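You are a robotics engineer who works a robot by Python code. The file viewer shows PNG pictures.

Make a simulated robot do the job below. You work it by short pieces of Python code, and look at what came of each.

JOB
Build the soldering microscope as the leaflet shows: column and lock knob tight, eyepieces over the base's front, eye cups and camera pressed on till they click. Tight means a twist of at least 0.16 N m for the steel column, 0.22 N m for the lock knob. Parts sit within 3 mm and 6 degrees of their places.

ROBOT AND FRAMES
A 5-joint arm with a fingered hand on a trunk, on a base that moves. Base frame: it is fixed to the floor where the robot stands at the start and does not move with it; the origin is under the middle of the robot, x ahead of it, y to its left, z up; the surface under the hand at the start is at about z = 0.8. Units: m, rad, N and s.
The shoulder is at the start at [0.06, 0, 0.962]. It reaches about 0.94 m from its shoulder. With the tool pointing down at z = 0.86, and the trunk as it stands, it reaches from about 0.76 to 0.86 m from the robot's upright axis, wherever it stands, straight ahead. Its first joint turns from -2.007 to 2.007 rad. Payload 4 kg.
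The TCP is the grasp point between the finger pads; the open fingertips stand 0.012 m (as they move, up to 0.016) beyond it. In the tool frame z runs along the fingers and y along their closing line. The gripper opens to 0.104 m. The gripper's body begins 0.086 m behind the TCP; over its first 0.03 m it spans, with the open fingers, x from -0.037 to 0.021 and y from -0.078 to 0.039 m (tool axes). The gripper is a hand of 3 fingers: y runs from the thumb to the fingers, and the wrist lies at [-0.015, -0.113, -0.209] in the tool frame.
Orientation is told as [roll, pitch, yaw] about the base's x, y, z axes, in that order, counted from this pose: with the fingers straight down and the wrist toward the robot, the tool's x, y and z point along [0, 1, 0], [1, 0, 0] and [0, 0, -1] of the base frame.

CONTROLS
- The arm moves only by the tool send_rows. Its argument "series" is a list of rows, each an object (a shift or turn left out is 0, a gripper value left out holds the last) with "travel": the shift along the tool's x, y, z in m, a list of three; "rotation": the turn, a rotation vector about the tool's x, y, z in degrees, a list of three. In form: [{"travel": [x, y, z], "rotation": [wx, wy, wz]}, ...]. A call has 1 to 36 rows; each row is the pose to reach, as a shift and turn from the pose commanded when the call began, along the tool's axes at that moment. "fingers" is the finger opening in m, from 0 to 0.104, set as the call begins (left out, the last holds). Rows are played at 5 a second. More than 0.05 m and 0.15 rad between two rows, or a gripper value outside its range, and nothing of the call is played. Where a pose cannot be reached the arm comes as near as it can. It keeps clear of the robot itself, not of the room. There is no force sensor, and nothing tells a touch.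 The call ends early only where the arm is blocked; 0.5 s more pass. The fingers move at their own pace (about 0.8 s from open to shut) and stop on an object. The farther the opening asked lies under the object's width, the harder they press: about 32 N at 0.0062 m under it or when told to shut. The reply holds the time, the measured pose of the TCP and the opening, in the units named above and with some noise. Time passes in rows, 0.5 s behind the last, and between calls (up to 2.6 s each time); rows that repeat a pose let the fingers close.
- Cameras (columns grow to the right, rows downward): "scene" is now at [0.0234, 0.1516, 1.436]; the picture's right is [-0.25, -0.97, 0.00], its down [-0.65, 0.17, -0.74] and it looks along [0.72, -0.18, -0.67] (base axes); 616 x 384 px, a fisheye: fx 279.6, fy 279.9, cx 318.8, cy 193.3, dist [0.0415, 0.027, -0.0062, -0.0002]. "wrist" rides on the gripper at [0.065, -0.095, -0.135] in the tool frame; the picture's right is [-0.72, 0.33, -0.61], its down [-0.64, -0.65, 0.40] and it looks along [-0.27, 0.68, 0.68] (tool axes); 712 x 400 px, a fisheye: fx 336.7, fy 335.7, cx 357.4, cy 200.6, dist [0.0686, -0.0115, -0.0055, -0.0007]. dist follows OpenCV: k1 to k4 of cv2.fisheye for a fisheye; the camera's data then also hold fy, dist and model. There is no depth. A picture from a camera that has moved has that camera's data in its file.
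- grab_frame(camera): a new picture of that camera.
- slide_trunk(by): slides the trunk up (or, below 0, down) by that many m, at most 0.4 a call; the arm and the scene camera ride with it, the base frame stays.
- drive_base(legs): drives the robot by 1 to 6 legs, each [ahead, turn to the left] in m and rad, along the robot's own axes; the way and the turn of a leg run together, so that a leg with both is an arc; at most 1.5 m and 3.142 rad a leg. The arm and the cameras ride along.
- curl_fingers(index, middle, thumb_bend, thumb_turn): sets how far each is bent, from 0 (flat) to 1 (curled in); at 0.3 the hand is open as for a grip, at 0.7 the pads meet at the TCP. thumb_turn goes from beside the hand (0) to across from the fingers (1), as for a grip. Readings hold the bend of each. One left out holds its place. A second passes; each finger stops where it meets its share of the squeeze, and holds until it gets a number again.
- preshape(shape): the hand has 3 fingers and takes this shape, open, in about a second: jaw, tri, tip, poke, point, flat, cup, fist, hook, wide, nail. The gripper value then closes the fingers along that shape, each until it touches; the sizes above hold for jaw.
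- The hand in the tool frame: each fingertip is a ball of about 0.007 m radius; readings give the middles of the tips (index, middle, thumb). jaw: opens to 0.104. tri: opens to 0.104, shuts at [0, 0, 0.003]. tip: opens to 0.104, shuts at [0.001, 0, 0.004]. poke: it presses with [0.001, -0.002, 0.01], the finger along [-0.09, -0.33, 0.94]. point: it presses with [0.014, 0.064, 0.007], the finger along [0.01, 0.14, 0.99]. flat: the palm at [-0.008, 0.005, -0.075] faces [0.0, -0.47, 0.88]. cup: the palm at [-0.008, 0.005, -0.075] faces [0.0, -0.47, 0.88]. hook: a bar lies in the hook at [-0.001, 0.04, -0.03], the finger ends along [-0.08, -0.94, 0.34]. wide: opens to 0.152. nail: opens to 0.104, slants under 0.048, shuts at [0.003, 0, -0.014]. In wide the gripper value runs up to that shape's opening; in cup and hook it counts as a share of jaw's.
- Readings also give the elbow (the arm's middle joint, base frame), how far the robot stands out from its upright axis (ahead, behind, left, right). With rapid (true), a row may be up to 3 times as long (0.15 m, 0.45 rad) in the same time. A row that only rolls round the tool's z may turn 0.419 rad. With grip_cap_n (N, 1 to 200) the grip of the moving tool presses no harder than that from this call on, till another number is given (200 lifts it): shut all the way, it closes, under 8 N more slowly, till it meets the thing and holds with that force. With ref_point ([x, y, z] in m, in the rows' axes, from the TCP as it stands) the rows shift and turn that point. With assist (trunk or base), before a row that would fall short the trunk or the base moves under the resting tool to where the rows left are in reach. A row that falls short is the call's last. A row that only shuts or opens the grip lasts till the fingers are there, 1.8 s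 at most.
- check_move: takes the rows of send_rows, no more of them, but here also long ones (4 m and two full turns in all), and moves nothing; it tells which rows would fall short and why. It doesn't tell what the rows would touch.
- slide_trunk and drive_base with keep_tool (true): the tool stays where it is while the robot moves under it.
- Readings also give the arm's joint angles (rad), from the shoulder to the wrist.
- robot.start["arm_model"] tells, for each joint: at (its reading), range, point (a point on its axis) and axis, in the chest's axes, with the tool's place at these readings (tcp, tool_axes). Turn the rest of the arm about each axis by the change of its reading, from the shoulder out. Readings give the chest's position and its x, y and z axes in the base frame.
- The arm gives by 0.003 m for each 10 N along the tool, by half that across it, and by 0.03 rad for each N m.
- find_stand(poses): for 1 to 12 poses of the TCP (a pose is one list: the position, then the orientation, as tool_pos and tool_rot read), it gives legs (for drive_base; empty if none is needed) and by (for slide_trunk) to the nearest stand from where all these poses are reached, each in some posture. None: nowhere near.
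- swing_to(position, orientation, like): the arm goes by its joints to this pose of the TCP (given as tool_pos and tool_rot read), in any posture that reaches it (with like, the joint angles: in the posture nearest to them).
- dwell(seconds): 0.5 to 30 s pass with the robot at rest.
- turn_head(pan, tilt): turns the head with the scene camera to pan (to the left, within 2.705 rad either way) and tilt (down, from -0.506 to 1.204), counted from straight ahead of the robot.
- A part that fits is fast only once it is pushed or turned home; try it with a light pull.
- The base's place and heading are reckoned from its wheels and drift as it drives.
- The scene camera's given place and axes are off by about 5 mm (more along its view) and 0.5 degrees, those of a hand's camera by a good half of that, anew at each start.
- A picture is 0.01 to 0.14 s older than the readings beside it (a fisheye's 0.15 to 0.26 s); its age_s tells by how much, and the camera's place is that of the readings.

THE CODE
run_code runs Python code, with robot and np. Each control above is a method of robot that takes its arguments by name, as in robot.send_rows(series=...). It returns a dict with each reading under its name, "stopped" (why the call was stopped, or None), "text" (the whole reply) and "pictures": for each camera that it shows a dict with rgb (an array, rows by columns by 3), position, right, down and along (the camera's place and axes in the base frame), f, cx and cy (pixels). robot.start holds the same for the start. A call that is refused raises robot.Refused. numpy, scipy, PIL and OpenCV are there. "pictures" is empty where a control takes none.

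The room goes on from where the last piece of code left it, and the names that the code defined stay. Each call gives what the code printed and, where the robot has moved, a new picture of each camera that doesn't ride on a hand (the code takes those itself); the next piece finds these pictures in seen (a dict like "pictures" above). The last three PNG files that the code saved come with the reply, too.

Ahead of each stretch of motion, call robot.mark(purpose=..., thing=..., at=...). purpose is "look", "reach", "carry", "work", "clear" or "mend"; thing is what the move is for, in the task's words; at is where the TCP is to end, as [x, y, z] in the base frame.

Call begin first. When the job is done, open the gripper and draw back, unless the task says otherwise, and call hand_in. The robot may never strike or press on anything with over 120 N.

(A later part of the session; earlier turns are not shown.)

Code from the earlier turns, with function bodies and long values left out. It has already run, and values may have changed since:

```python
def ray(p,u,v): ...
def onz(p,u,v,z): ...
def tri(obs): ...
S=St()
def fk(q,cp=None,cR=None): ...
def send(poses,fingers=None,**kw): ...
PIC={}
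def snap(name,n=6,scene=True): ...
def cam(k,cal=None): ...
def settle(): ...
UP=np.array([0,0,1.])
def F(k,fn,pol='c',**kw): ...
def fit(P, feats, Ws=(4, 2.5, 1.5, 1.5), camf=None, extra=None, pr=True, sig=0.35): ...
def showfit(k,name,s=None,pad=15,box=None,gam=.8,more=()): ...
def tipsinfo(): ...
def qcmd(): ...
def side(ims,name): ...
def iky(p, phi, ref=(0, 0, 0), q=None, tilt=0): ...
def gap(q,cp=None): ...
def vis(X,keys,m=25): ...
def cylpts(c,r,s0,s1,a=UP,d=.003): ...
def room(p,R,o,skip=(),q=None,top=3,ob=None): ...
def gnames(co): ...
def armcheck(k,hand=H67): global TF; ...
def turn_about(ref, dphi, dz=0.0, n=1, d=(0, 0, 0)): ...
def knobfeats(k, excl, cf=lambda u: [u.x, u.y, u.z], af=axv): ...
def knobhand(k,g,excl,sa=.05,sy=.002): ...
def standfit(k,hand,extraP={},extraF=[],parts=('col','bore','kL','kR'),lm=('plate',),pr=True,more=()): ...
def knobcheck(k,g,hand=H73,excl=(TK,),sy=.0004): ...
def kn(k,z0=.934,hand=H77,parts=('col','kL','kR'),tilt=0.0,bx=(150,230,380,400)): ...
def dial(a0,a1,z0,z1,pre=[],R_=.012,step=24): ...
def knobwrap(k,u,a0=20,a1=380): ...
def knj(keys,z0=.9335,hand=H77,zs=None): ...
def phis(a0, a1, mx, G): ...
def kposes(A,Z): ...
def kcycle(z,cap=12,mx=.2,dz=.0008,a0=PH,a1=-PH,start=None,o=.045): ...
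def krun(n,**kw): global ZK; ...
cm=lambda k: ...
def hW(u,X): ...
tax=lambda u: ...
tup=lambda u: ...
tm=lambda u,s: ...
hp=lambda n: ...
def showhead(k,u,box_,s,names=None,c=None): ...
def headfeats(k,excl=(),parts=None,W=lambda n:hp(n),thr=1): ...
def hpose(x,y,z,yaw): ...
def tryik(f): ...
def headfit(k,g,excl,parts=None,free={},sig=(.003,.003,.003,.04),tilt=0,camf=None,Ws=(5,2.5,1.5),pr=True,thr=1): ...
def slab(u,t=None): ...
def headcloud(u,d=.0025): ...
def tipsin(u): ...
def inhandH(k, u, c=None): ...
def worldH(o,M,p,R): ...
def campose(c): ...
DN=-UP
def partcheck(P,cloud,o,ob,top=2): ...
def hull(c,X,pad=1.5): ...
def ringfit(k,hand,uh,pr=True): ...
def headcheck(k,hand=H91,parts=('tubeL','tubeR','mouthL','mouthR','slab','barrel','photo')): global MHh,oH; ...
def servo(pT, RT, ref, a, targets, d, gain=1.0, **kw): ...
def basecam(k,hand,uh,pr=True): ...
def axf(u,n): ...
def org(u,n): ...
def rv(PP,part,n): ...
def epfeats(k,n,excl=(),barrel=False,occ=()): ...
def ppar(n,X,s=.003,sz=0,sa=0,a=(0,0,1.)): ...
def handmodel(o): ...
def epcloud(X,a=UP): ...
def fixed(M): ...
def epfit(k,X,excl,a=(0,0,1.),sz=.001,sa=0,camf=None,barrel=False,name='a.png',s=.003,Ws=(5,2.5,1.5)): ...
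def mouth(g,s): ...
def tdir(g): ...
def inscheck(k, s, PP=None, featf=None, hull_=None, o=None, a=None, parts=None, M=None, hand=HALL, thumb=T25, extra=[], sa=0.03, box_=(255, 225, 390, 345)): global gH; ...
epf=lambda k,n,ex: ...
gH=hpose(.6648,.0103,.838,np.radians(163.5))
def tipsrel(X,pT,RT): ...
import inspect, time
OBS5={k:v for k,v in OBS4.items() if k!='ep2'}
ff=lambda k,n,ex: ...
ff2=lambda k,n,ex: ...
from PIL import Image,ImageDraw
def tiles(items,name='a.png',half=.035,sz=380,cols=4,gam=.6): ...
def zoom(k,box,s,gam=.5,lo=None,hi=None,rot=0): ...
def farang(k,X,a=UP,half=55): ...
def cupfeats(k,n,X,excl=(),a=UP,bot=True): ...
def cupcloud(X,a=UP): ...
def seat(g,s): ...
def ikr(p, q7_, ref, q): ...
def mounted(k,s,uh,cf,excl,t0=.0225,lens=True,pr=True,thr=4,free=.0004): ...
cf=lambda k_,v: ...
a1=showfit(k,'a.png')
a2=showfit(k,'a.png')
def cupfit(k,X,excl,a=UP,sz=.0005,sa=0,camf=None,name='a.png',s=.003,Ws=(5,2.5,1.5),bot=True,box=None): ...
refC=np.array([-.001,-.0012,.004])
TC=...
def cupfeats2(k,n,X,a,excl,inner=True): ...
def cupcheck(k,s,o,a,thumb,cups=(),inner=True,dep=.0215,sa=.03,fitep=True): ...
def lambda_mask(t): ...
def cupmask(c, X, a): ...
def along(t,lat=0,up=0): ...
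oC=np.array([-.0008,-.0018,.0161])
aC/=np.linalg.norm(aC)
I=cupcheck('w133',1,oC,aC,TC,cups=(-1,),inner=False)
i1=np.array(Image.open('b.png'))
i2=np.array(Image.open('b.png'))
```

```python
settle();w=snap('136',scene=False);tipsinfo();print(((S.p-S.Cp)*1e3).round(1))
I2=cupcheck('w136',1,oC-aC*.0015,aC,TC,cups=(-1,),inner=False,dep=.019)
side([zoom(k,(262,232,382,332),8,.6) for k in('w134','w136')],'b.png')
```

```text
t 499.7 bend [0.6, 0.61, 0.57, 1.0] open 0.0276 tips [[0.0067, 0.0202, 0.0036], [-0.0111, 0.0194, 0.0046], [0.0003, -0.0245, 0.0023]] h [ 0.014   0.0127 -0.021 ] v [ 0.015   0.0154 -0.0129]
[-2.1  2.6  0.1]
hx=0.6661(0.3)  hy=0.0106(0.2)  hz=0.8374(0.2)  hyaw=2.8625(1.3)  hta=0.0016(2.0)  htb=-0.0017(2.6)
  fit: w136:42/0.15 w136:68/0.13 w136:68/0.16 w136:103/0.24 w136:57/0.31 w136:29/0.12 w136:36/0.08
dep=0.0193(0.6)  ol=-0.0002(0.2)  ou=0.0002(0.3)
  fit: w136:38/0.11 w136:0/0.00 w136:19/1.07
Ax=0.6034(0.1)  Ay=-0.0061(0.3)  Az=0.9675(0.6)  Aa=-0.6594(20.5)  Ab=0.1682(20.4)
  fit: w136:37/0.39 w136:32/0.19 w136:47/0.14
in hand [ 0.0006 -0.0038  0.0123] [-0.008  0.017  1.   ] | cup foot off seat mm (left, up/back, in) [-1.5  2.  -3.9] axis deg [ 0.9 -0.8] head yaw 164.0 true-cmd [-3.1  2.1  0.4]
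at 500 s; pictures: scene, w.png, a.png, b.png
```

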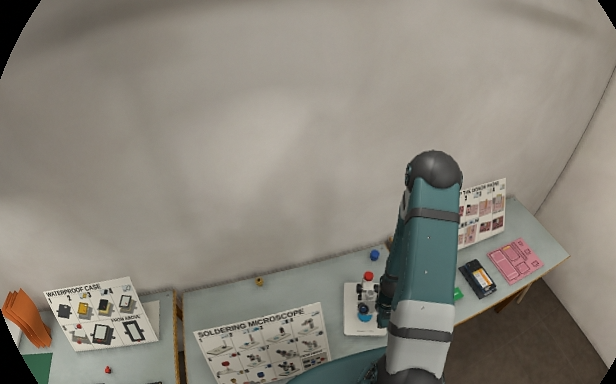

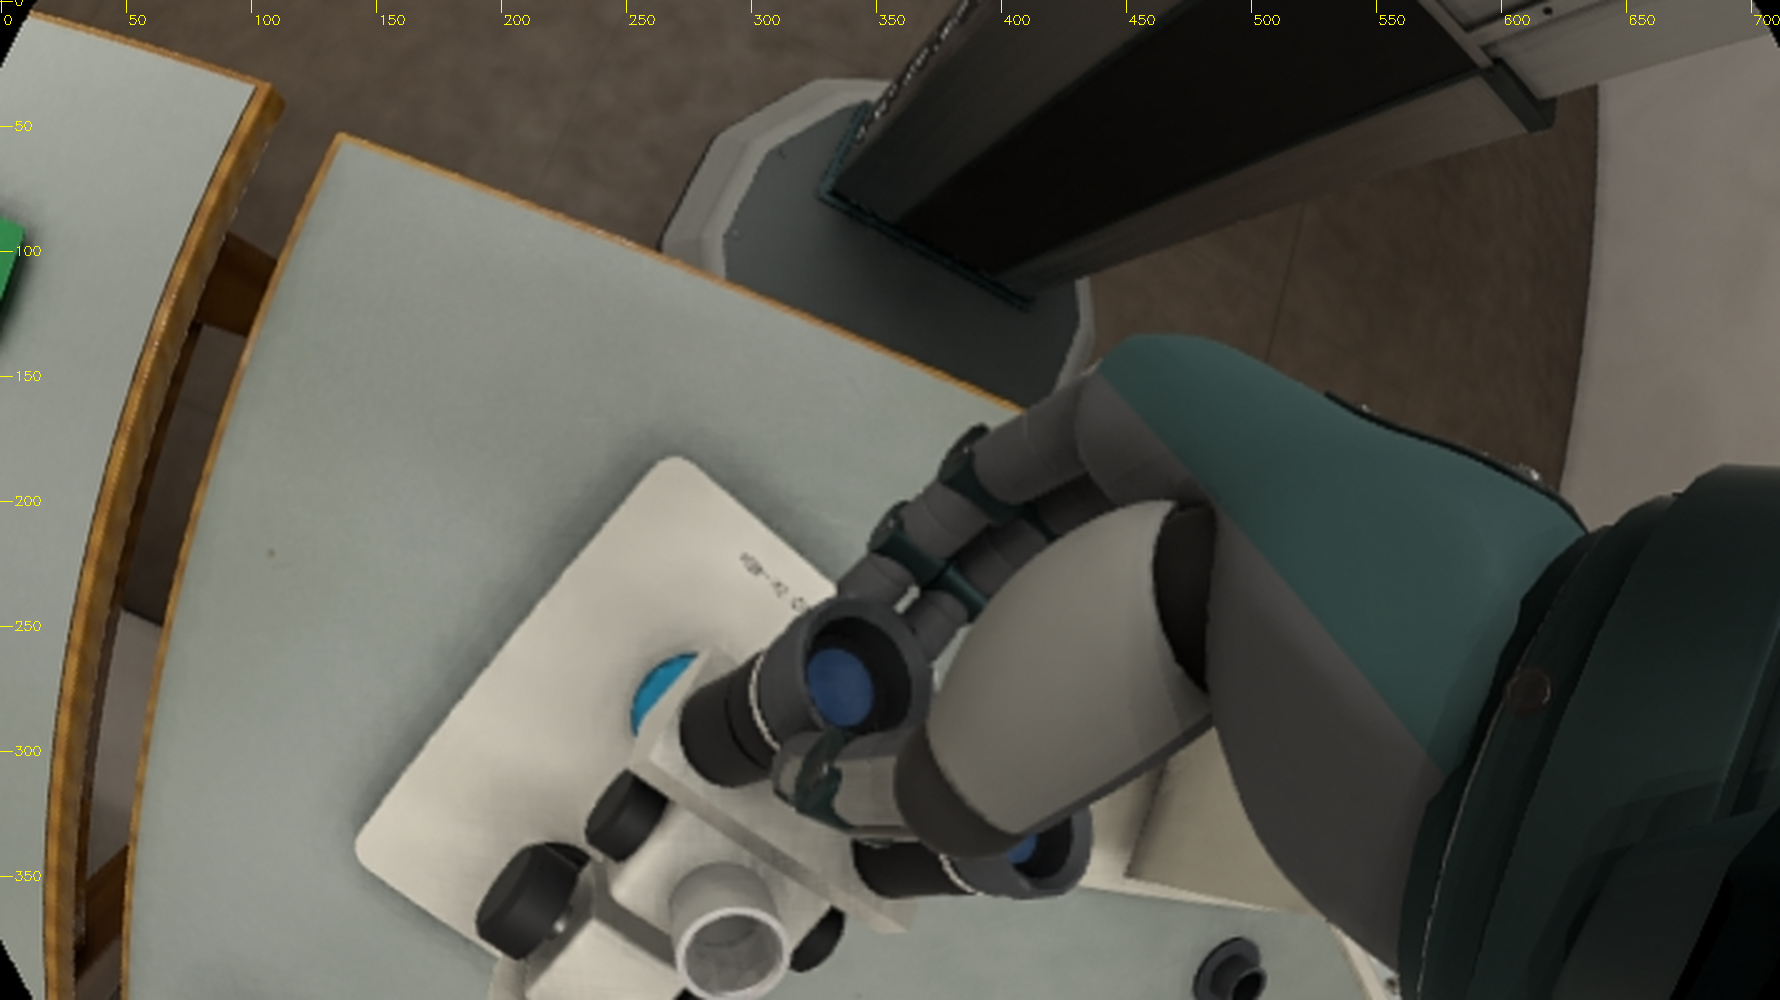

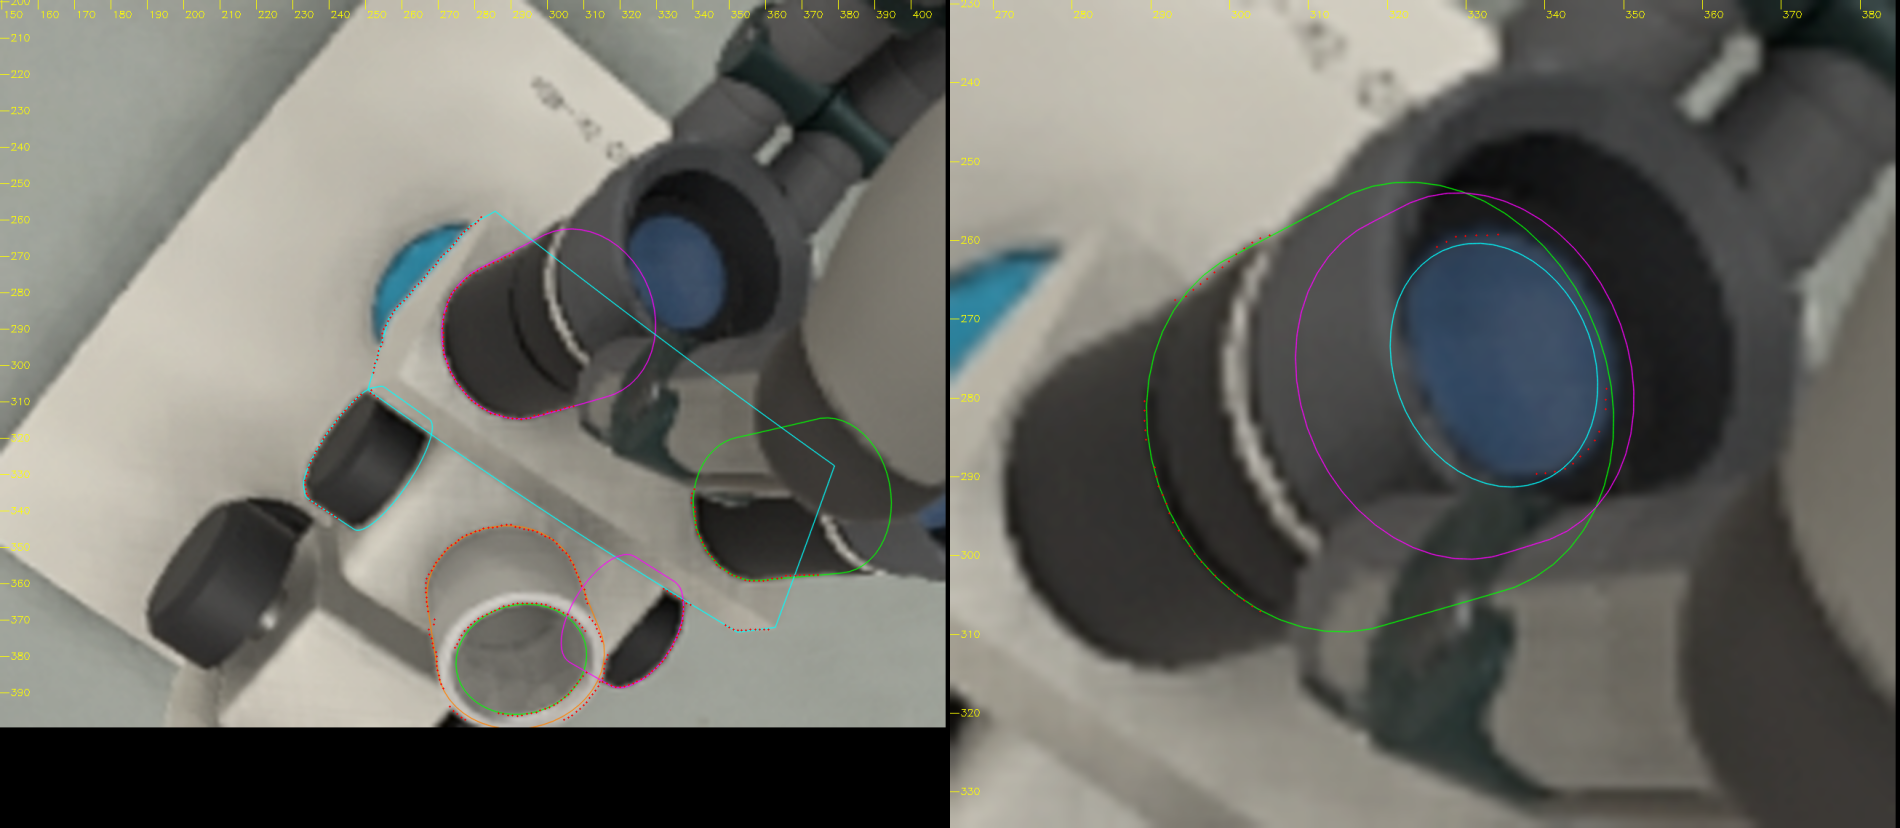

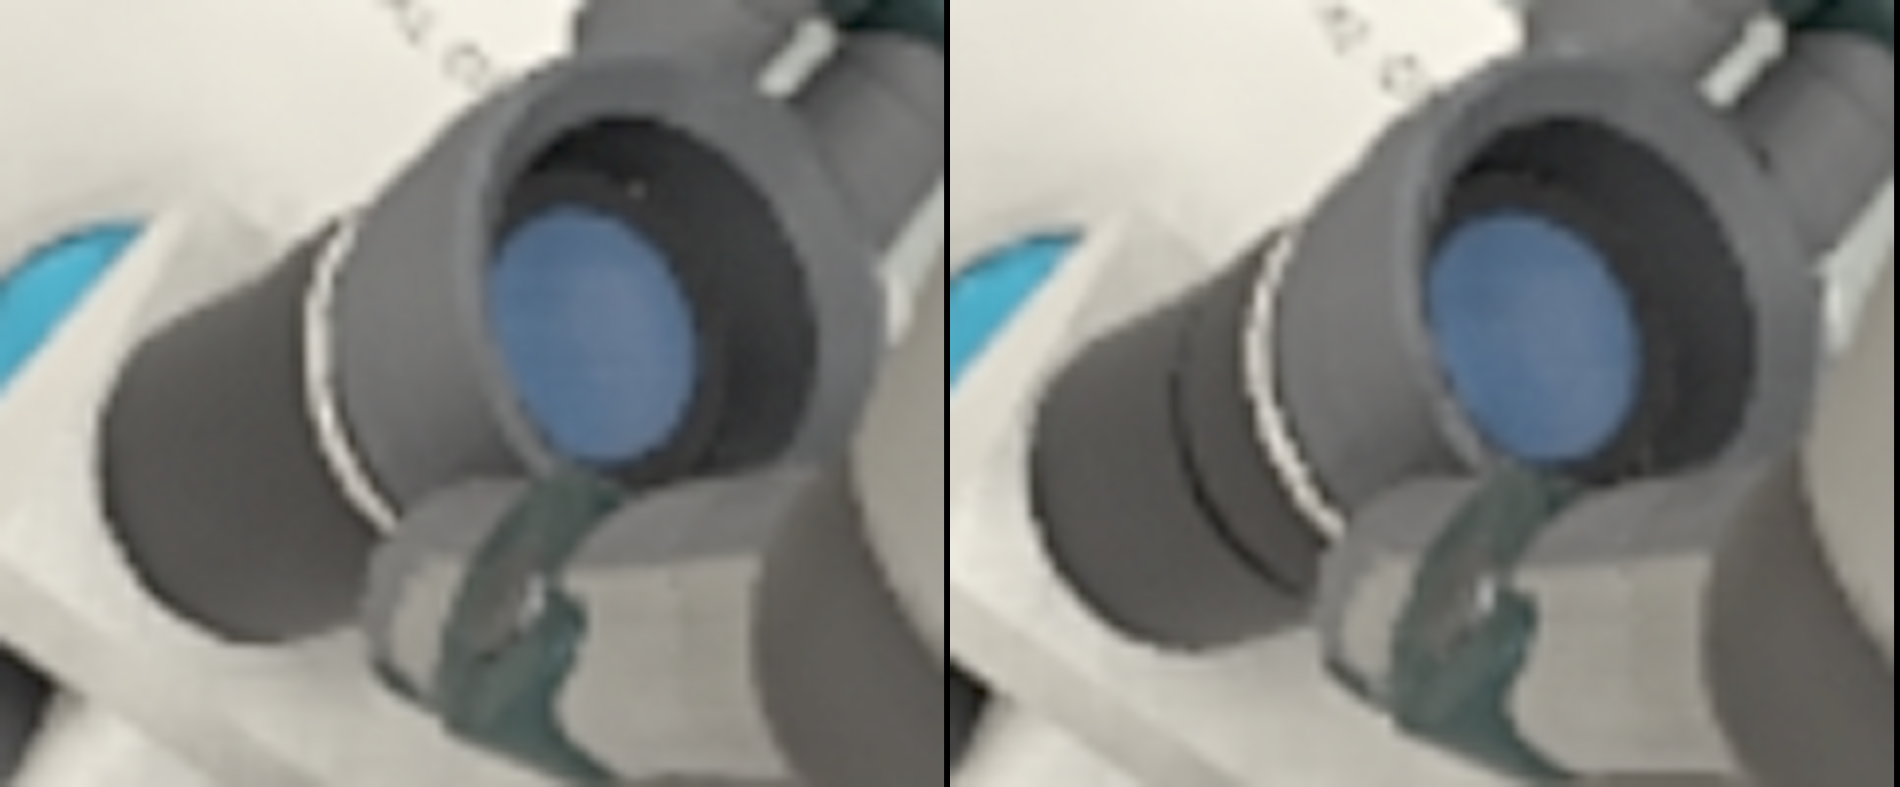

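```python
r=send([along(.002),along(.0048,.0003),along(.0048,.0003)])
robot.mark(purpose='clear',thing='eye cup 2',at=[float(x) for x in along(-.034)[0]])
r=send([along(.0035),along(.0035),along(-.004),along(-.019),along(-.034)],fingers=.055)
settle();w=snap('137',scene=False)
AD=np.array([.917,.405,.78])
print(vis(AD,[k for k in PIC if k[0]=='w' and k[1:].isdigit() and int(k[1:])>75],m=15))
tiles([(k,AD) for k in ('w87','w88','w89','w90','w91','w92','w128','w129','w130','w107','w108','w109')],half=.035,gam=.8)
```

```text
t 500.6 stop None pos [0.5974, -0.0025, 0.9715] rpy [-0.007, 0.614, 2.856] open 0.0276 bend [0.6, 0.61, 0.57, 1.0] q [0.454, 0.922, 0.0, 2.337, 0.0, -0.084, 2.981] chest [0.2532, 0.1423, 1.3893] xyh [0.2531, 0.1411, 0.014]
  err mm [-2.6  3.   1.2] deg [-0.01 -0.03 -0.23]
t 501.9 stop None pos [0.5756, 0.0031, 1.0018] rpy [-0.007, 0.614, 2.856] open 0.055 bend [0.49, 0.49, 0.49, 1.0] q [0.466, 0.812, 0.0, 2.45, 0.0, -0.089, 2.969] chest [0.2534, 0.1422, 1.3892] xyh [0.2531, 0.1411, 0.014]
  err mm [-3.   2.7 -0.3] deg [-0.04 -0.02 -0.19]
[('w87', array([209, 129]), np.float64(0.34)), ('w88', array([219, 102]), np.float64(0.306)), ('w89', array([137, 270]), np.float64(0.315)), ('w90', array([256,  57]), np.float64(0.302)), ('w91', array([229,  65]), np.float64(0.297)), ('w92', array([215,  84]), np.float64(0.316)), ('w107', array([506, 282]), np.float64(0.348)), ('w108', array([538, 282]), np.float64(0.339)), ('w109', array([540, 281]), np.float64(0.34)), ('w110', array([513, 283]), np.float64(0.34)), ('w111', array([513, 283]), np.float64(0.34)), ('w130', array([447, 385]), np.float64(0.304))]
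at 502 s; pictures: scene, w.png, a.png
```

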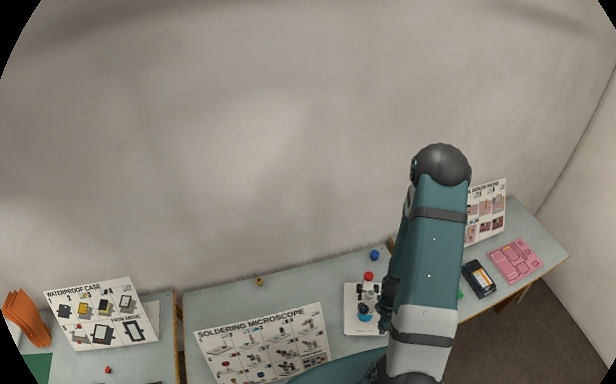

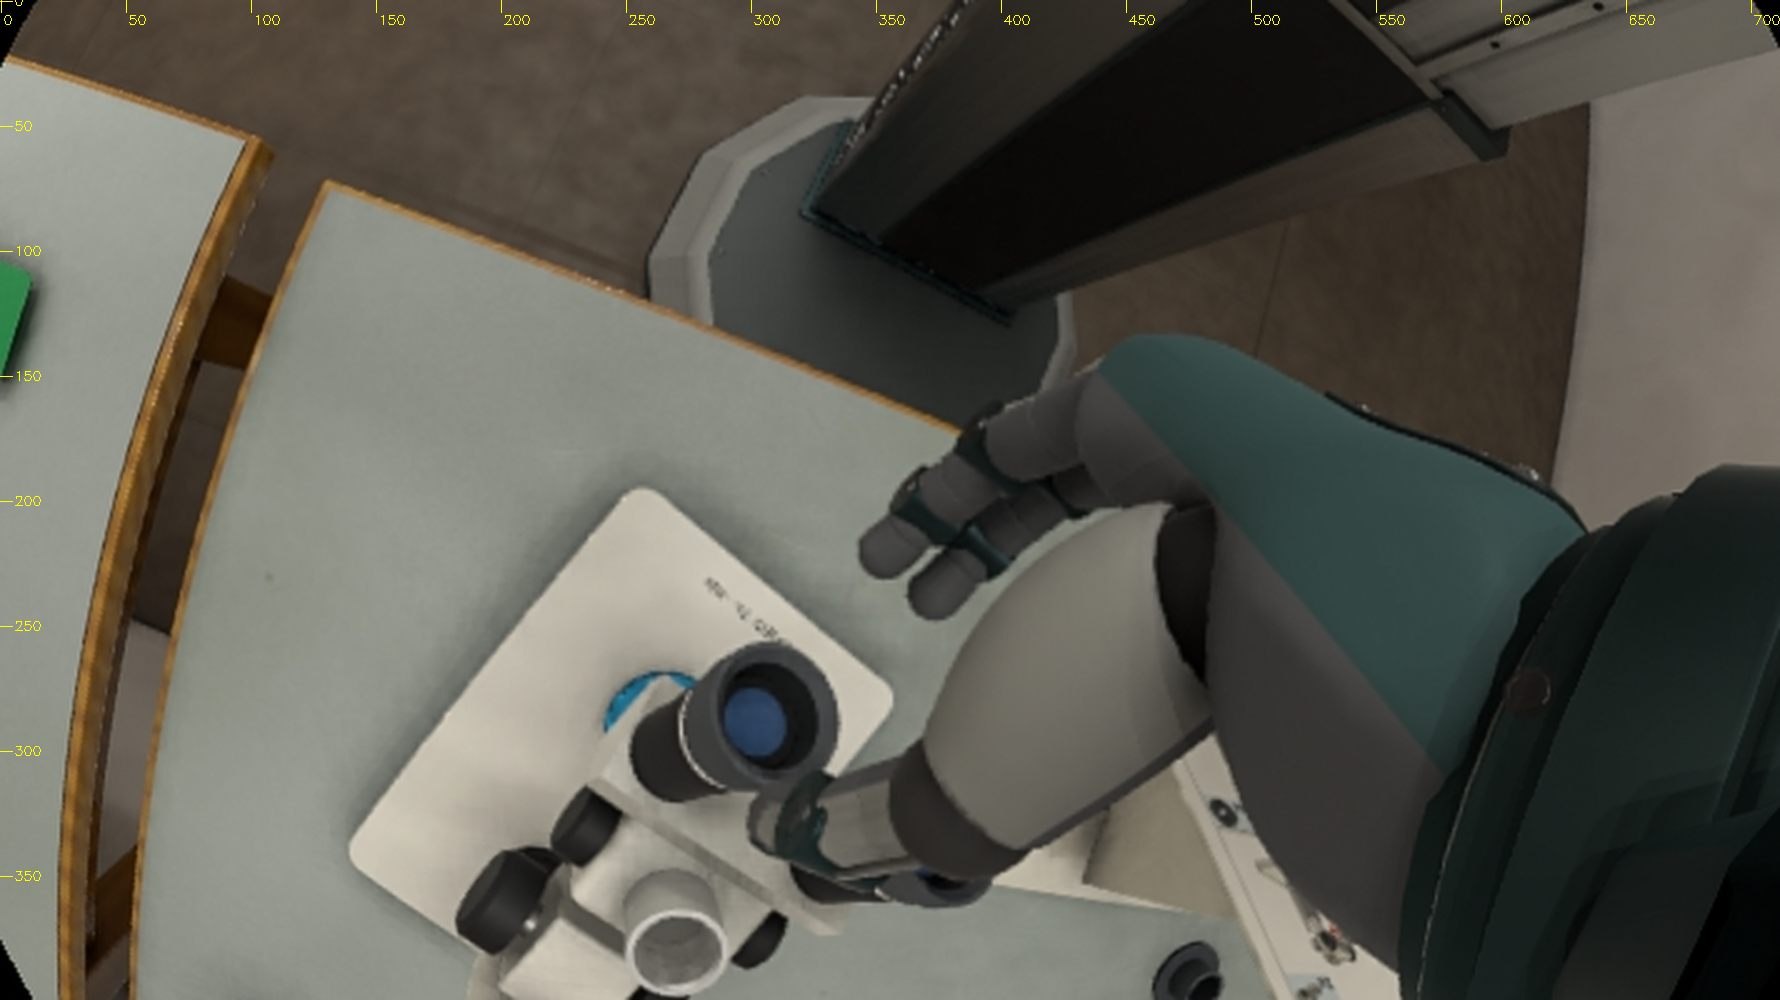

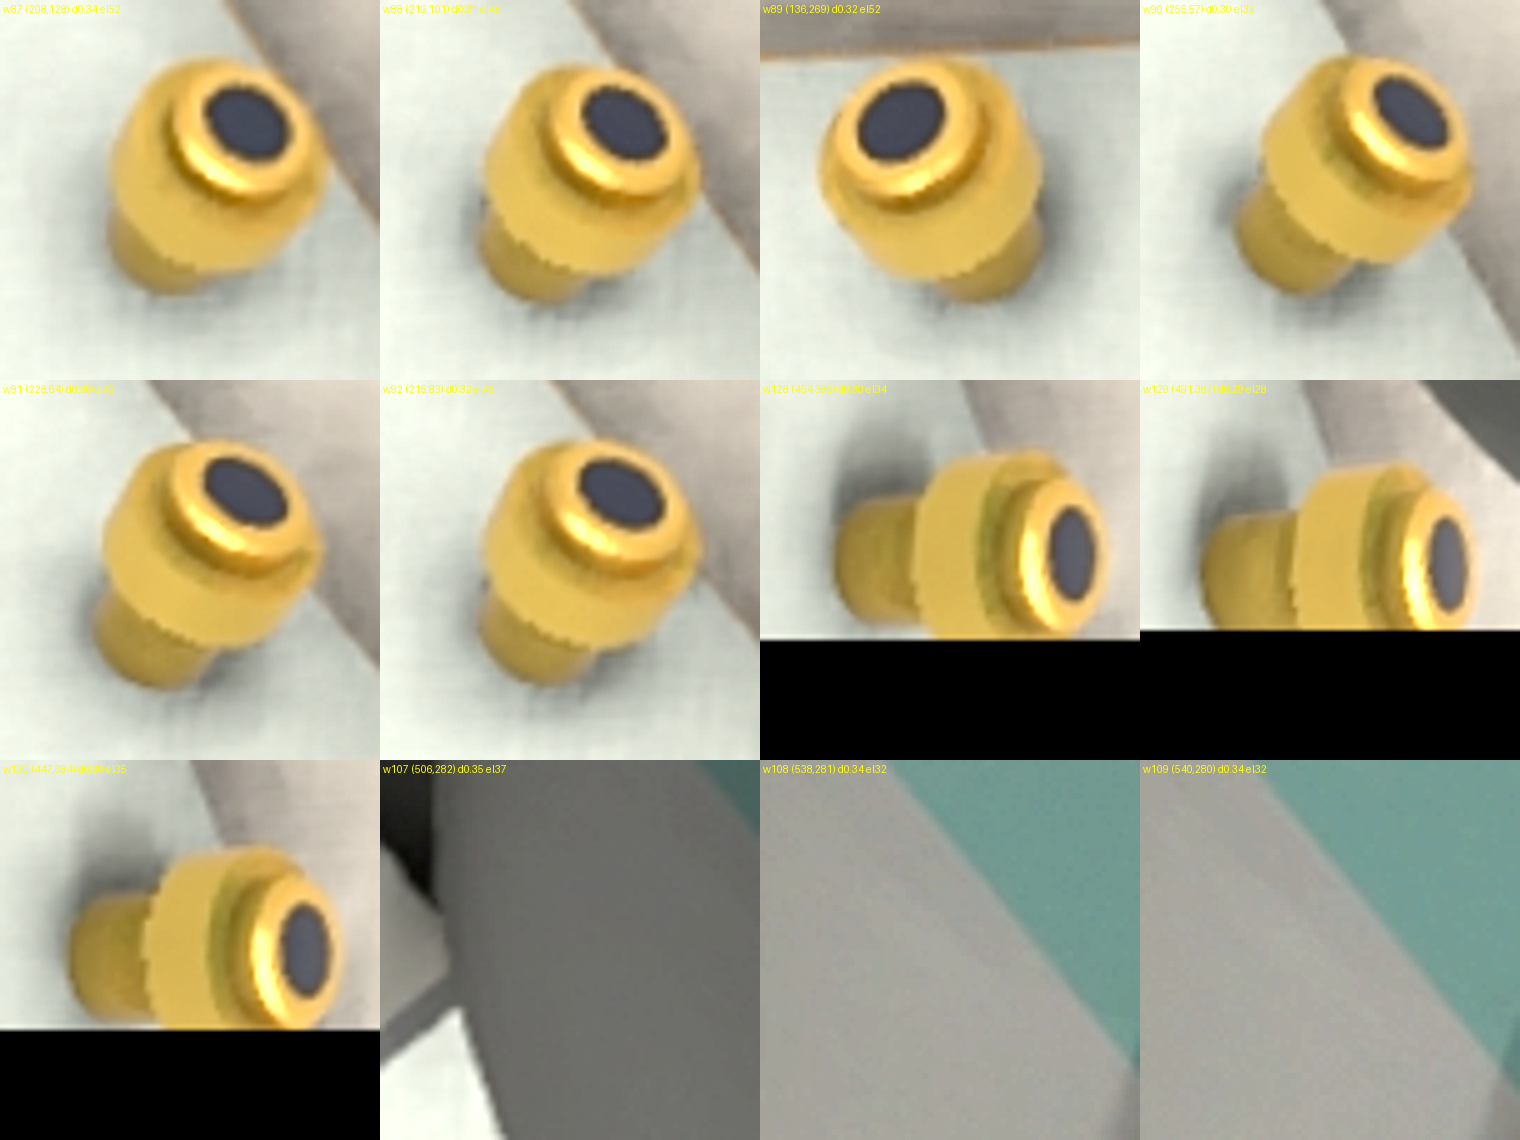

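```python
MA=dict(aRb=.0113,aZ0=.021,aR=.017,aZ1=.035,aRn=.0127,aH=.042,aRl=.008,aC=.0015)
AP=dict(barrel=lambda u:[(.0,u.aRb-.001),(.001,u.aRb),(u.aZ0,u.aRb)],body=lambda u:[(u.aZ0,u.aR),(u.aZ1-.0007,u.aR),(u.aZ1,u.aR-.0007)],neck=lambda u:[(u.aZ1,u.aRn),(u.aH-u.aC,u.aRn),(u.aH,u.aRn-u.aC)],lens=lambda u:[(u.aH,u.aRl)])
YEL=[.5,.3,-.8]
def adfeats(k,n,excl=(),barrel=True):
    Ba,B,N_=rv(AP,'barrel',n),rv(AP,'body',n),rv(AP,'neck',n)
    ft=[F(k,B,YEL,thr=5,excl=excl,occ=[N_,Ba]),F(k,N_,YEL,thr=5,excl=excl,occ=[B]),F(k,rv(AP,'lens',n),[-.7,-.6,.2],thr=6,excl=excl)]
    if barrel: ft.append(F(k,Ba,YEL,thr=5,excl=excl,occ=[B]))
    return ft
P={n:(v,.003 if n!='aC' else .0005) for n,v in MA.items()};ft=[];VW=[('w88','B'),('w89','C'),('w90','D'),('w129','E'),('w130','G')]
for k,n in VW: P.update(ppar(n,[.917,.405,.76],.005,0));ft+=adfeats(k,n)
u=fit(P,ft,Ws=(5,3,2,1.5));MA={n:float(u[n]) for n in MA};uA=u
side([showfit(k,'b.png',s=8,pad=6) for k,_ in VW],'a.png')
CM=np.array([.936,-.137,.78]);tiles([(k,CM) for k in ('w99','w100','w101','w118','w119','w121','w76','w79')],'b.png',half=.04,gam=.7)
```

```text
aRb=0.0106(0.1)  aZ0=0.0217(0.2)  aR=0.0172(0.1)  aZ1=0.0353(0.3)  aRn=0.0132(0.5)  aH=0.0413(0.1)  aRl=0.0078(0.1)  aC=0.0015(0.5)  Bx=0.9170(0.2)  By=0.4051(0.1)  Cx=0.9175(0.1)  Cy=0.4068(0.1)  Dx=0.9193(0.2)  Dy=0.4063(0.1)  Ex=0.9166(0.3)  Ey=0.4057(0.2)  Gx=0.9179(0.2)  Gy=0.4045(0.1)
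  fit: w88:54/0.17 w88:0/0.00 w88:41/0.13 w88:28/0.21 w89:54/0.19 w89:0/0.00 w89:41/0.07 w89:24/0.11 w90:51/0.15 w90:17/0.06 w90:38/0.09 w90:35/0.16 w129:25/0.20 w129:23/0.20 w129:35/0.12 w129:29/0.21 w130:24/0.10 w130:21/0.16 w130:37/0.08 w130:30/0.12
at 502 s; pictures: a.png, b.png
```

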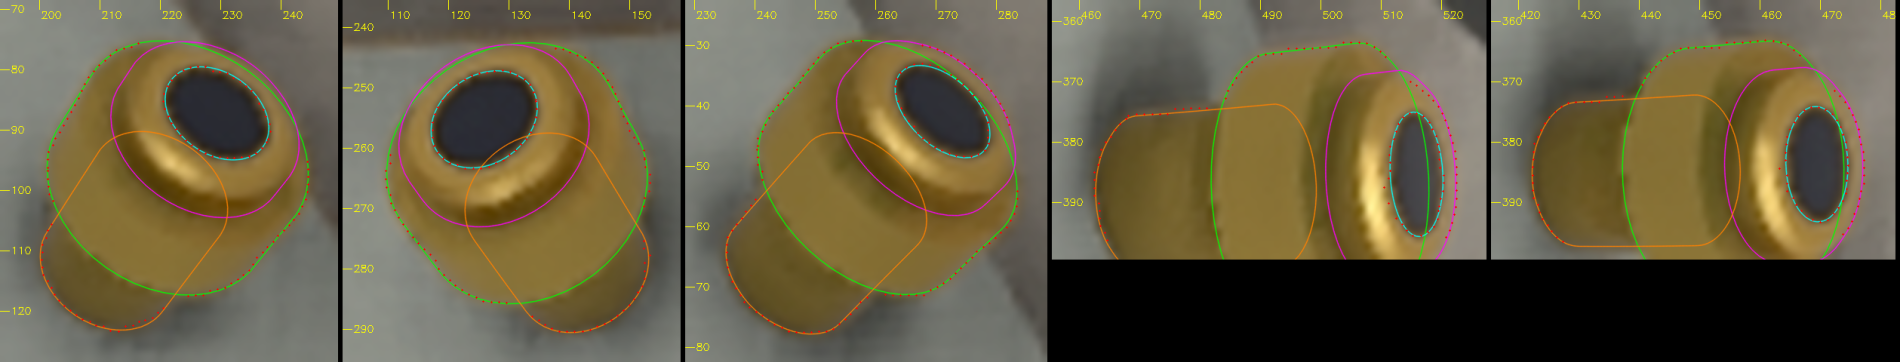

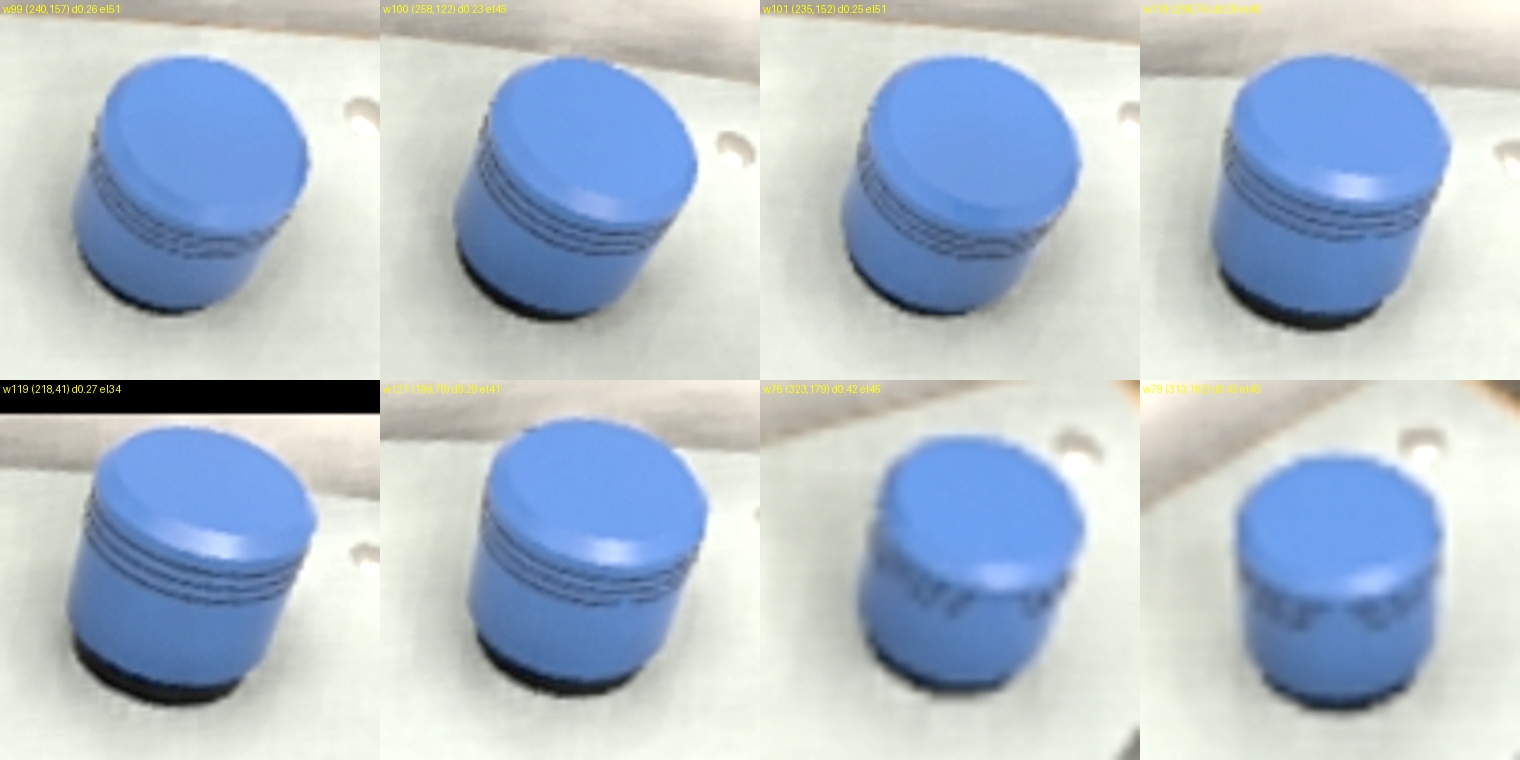

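```python
MK=dict(mRf=.0175,mZ0=.007,mR=.021,mZ1=.039,mH=.042,mRt=.018)
KP=dict(foot=lambda u:[(0,u.mRf),(u.mZ0,u.mRf)],body=lambda u:[(u.mZ0,u.mR-.0005),(u.mZ0+.0005,u.mR),(u.mZ1,u.mR),(u.mH,u.mRt)])
BLU=[-.6,-.3,.75]
def camfeats(k,n,excl=(),foot=True):
    Fo,B=rv(KP,'foot',n),rv(KP,'body',n)
    ft=[F(k,B,BLU,thr=5,excl=excl)]
    if foot: ft.append(F(k,Fo,'d',thr=6,excl=excl,occ=[B]))
    return ft
P={n:(v,.003) for n,v in MK.items()};ft=[];VW=[('w99','B'),('w100','C'),('w118','D'),('w119','E'),('w120','G')]
for k,n in VW: P.update(ppar(n,[.936,-.137,.76],.005,0));ft+=camfeats(k,n)
u=fit(P,ft,Ws=(5,3,2,1.5));MK={n:float(u[n]) for n in MK};uK=u
side([showfit(k,'b.png',s=6,pad=6) for k,_ in VW],'a.png')
AD=np.array([.9175,.4055,.76]);CM=np.mean([org(uK,n) for _,n in VW],0);print(CM)
def adcloud(X,a=UP): return np.vstack([cylpts(X,.0108,0,.0217,a),cylpts(X,.0172,.0217,.0353,a),cylpts(X,.0132,.0353,.0413,a)])
def kcloud(X,a=UP): return np.vstack([cylpts(X,MK['mRf'],0,MK['mZ0'],a),cylpts(X,MK['mR'],MK['mZ0'],MK['mH'],a)])
OBS5['adapter']=adcloud(AD);OBS5['camera']=kcloud(CM);OBS5['cupR']=cupcloud(mouth(gH,1)-tdir(gH)*.0188,-tdir(gH))
for nm,X,h,o_ in (('adapter',AD,.028,.055),('camera',CM,.022,.062)):
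  for tl in (0,-5):
    q=iky(X+[0,0,h],0,refC,np.array([0,1.5,0,1,0,.3,0]),tilt=np.radians(tl));p,R=fk(q);print(nm,q.round(3),(DN@R).round(3),gap(q),room(p,R,o_,(nm,),q,3,OBS5))
```

```text
mRf=0.0180(0.2)  mZ0=0.0078(0.2)  mR=0.0208(0.0)  mZ1=0.0380(0.2)  mH=0.0414(0.3)  mRt=0.0176(0.3)  Bx=0.9360(0.2)  By=-0.1351(0.1)  Cx=0.9351(0.2)  Cy=-0.1358(0.1)  Dx=0.9357(0.2)  Dy=-0.1350(0.1)  Ex=0.9373(0.2)  Ey=-0.1354(0.1)  Gx=0.9374(0.2)  Gy=-0.1355(0.1)
  fit: w99:155/0.17 w99:28/0.16 w100:191/0.19 w100:40/0.07 w118:155/0.22 w118:37/0.16 w119:165/0.19 w119:43/0.12 w120:164/0.16 w120:43/0.13
[ 0.9363 -0.1354  0.76  ]
adapter [-0.376  1.788  0.     0.782  0.    -0.075 -0.025] [0.015 0.    1.   ] joint [0.8189 0.3508 1.0014] fore 0.1217 neck 0.1719 wall-middle -19.7 | bench-index 20.7 | leaflet-fore 74.8
adapter [-0.376  1.776  0.     0.863  0.    -0.231 -0.025] [ 0.017 -0.087  0.996] joint [0.8021 0.3439 0.9908] fore 0.1093 neck 0.1568 wall-middle -15.7 | bench-thumb 18.1 | leaflet-fore 63.2
camera [ 0.453  1.941  0.     0.458  0.     0.096 -0.024] [ 0.014 -0.     1.   ] joint [ 0.8294 -0.0995  0.9954] fore 0.2536 neck 0.3417 wall-index -2.0 | bench-index 14.7 | knob-fore 63.9
camera [ 0.453  1.89   0.     0.614  0.    -0.095 -0.024] [ 0.016 -0.087  0.996] joint [ 0.8129 -0.0918  0.9848] fore 0.2551 neck 0.3281 wall-index 1.7 | bench-thumb 11.8 | knob-fore 45.5
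at 502 s; pictures: b.png, a.png
```

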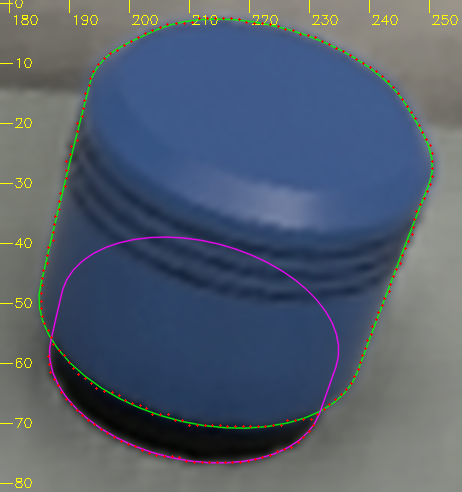

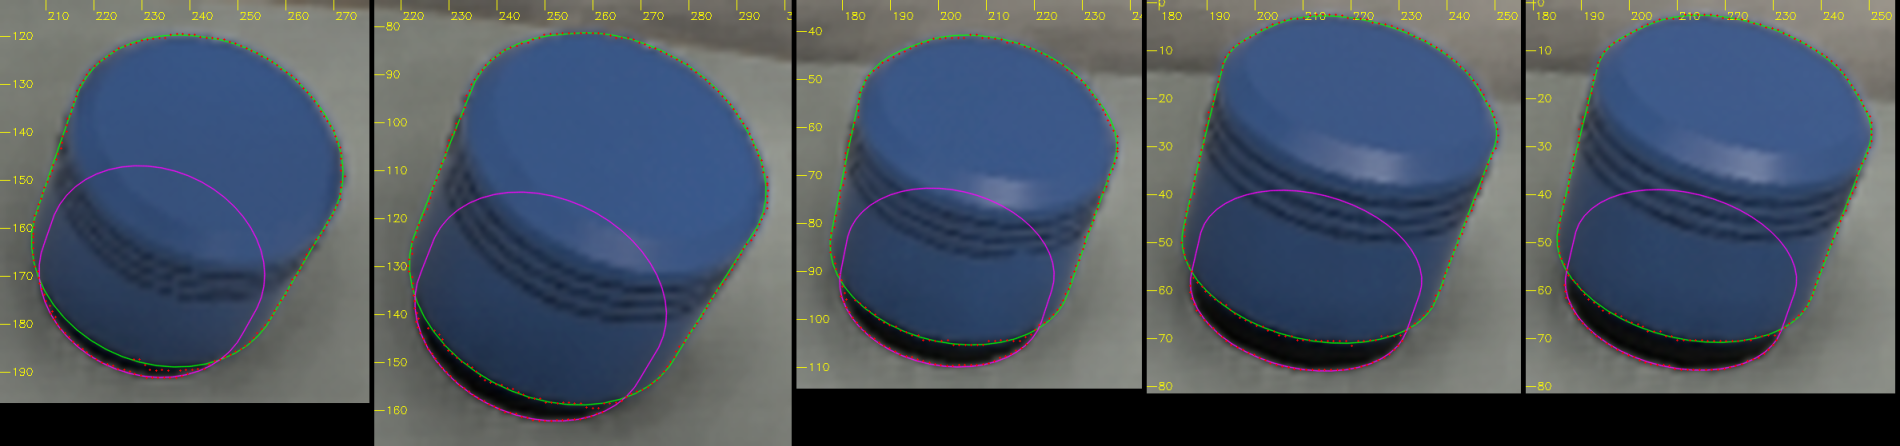

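```python
for k,uvs in (('w129',[(347,24),(400,148),(488,362)]),('w128',[(328,40),(383,162),(455,352)]),('w119',[(100,13),(281,25)]),('w118',[(100,48),(269,52)])):
    print(k,[onz(cam(k),u_,.76).round(4) for u_ in uvs])
a1=zoom('w128',(230,0,420,130),5,.7);a2=zoom('w118',(230,0,420,130),5,.7);side([a1,a2],'a.png')
N,X,r=handmodel(.055)
for n in set(N): 
    I_=[i for i,m_ in enumerate(N) if m_==n];print(n,np.c_[X[I_],r[I_]].round(3).tolist())
```

```text
Traceback (most recent call last):
  File "code264", line 2, in <module>
    print(k,[onz(cam(k),u_,.76).round(4) for u_ in uvs])
             ~~~^^^^^^^^^^^^^^^
TypeError: onz() missing 1 required positional argument: 'z'
at 502 s; pictures: none, as the robot has not moved
```

```python
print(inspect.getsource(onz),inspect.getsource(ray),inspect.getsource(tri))
for k,uvs in (('w129',[(347,24),(400,148),(488,362)]),('w128',[(328,40),(383,162),(455,352)]),('w119',[(100,13),(281,25)]),('w118',[(100,48),(269,52)])):
    print(k,[onz(cam(k),*u_,.76).round(4) for u_ in uvs])
a1=zoom('w128',(230,0,420,130),5,.7);a2=zoom('w118',(230,0,420,130),5,.7);side([a1,a2],'a.png')
N,X,r=handmodel(.055)
for n in set(N): 
    I_=[i for i,m_ in enumerate(N) if m_==n];print(n,np.c_[X[I_],r[I_]].round(3).tolist())
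```

```text
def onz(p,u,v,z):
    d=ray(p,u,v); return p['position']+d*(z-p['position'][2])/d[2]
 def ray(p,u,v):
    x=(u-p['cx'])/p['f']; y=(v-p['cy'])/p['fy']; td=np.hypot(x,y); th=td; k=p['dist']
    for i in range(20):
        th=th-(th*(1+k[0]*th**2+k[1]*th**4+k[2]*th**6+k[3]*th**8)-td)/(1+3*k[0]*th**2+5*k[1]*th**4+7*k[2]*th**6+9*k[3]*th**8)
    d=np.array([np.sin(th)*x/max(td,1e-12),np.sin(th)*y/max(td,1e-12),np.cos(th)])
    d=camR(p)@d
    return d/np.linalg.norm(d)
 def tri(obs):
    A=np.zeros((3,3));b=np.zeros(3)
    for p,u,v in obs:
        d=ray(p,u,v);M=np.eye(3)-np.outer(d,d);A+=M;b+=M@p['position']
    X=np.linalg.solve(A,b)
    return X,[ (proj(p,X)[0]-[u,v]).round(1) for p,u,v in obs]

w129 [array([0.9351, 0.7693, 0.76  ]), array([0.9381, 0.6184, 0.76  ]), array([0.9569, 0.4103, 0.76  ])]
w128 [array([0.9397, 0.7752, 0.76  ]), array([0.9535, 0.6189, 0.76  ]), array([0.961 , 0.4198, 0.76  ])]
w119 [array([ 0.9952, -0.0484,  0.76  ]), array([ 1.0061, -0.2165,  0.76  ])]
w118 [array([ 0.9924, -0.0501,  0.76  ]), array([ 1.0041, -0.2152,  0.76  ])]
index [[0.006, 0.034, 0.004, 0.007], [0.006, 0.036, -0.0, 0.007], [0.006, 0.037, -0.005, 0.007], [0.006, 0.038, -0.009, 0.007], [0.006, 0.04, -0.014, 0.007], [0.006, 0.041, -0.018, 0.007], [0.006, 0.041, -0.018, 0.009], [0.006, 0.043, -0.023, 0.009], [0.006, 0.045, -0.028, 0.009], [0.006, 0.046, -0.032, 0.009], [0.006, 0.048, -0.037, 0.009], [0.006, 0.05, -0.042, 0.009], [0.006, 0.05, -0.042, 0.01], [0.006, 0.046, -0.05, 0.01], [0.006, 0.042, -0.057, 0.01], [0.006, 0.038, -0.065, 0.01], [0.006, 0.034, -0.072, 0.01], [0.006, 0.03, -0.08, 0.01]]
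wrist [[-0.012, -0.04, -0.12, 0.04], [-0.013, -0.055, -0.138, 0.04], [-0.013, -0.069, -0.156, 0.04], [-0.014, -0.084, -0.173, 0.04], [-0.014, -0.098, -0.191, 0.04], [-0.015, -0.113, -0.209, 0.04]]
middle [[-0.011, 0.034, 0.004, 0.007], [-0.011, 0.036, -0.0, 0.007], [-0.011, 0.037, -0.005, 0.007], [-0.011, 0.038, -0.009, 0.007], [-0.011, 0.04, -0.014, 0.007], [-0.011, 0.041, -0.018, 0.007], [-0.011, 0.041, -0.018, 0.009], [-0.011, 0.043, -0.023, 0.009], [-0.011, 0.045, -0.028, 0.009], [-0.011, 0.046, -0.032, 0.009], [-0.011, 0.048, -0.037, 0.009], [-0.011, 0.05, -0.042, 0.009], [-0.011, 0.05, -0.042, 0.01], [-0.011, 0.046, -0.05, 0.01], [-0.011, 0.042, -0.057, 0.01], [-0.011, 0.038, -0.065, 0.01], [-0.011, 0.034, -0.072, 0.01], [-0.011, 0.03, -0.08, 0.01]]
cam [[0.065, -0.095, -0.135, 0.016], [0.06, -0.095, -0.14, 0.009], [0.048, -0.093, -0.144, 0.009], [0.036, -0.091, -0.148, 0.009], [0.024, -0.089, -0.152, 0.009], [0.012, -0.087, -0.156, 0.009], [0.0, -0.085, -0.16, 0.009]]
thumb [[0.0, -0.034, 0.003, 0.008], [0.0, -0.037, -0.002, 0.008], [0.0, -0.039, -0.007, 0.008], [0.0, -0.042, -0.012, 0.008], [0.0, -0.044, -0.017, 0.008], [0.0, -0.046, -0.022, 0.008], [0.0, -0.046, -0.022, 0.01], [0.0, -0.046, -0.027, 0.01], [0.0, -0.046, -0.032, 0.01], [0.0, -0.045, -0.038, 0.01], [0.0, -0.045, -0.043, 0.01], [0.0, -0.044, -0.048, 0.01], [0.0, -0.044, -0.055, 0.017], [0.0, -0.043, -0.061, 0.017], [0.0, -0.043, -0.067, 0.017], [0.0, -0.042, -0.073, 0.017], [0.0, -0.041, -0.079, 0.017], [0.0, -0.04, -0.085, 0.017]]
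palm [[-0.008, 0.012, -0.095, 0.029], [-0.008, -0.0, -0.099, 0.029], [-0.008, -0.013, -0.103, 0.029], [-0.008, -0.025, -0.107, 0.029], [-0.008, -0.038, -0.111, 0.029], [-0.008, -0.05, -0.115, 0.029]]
at 502 s; pictures: a.png
```

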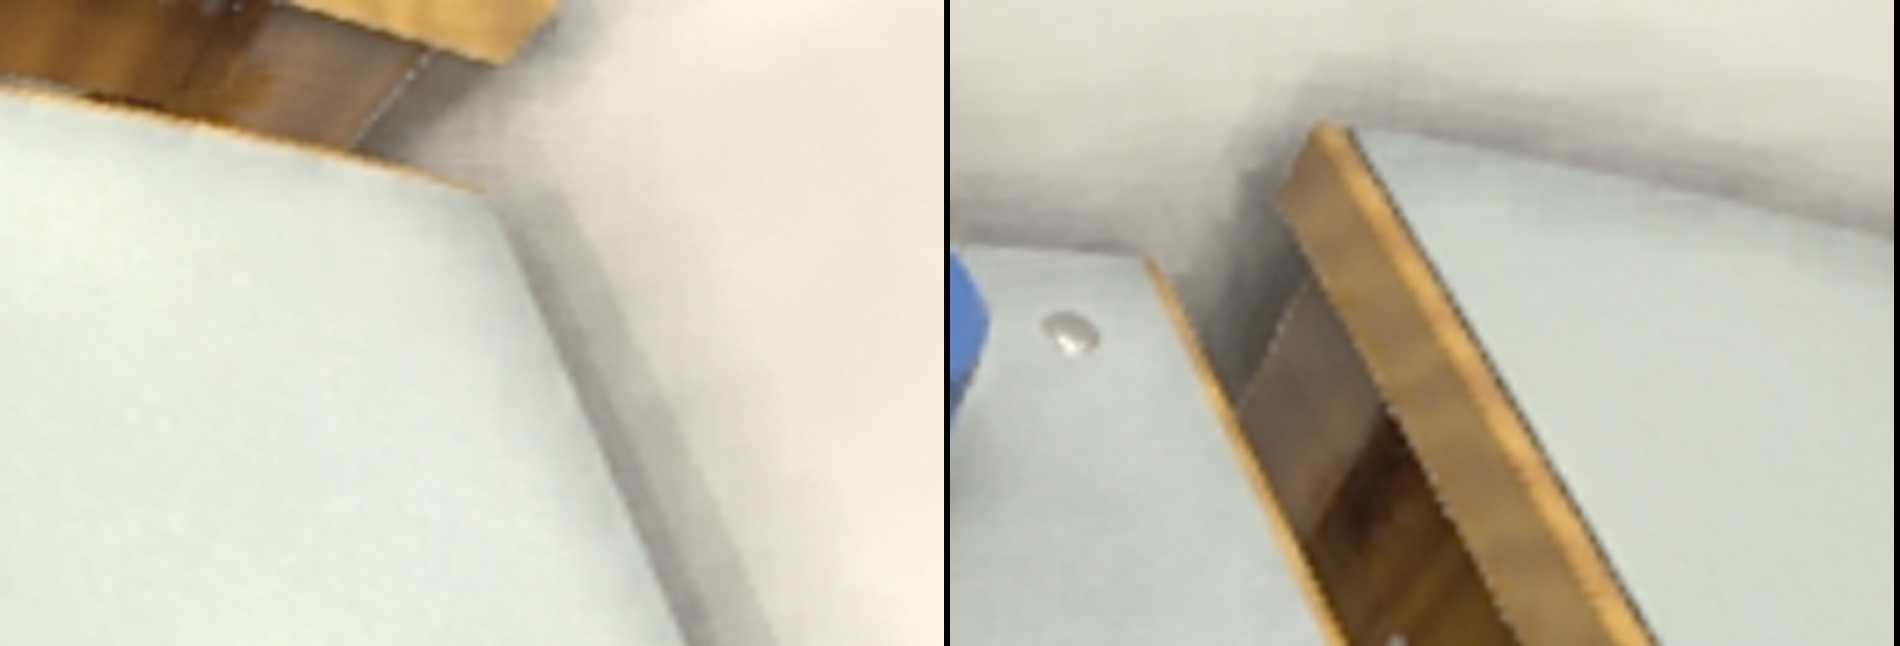

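```python
for k,uvs in (('w128',[(301.3,28.5),(316.1,9.7)]),('w118',[(287.7,81.7),(300.3,56.3)])):
    for u_ in uvs:
        X=onz(cam(k),*u_,0.);print(k,X.round(4),'beyond bench edge',round(X[0]-(1.005-.066*(X[1]+.22)),4))
side([zoom('w129',(270,0,400,90),7,.7),zoom('w119',(250,0,380,90),7,.7)],'a.png')
side([zoom('s4',(0,0,616,384),1.5,.8),zoom('s0',(0,0,616,384),1.5,.8)],'b.png')
```

```text
w128 [1.7394 1.8163 0.    ] beyond bench edge 0.8688
w128 [1.9189 2.0474 0.    ] beyond bench edge 1.0636
w118 [ 1.8307 -0.8081  0.    ] beyond bench edge 0.7869
w118 [ 2.0453 -0.9471  0.    ] beyond bench edge 0.9923
at 502 s; pictures: a.png, b.png
```

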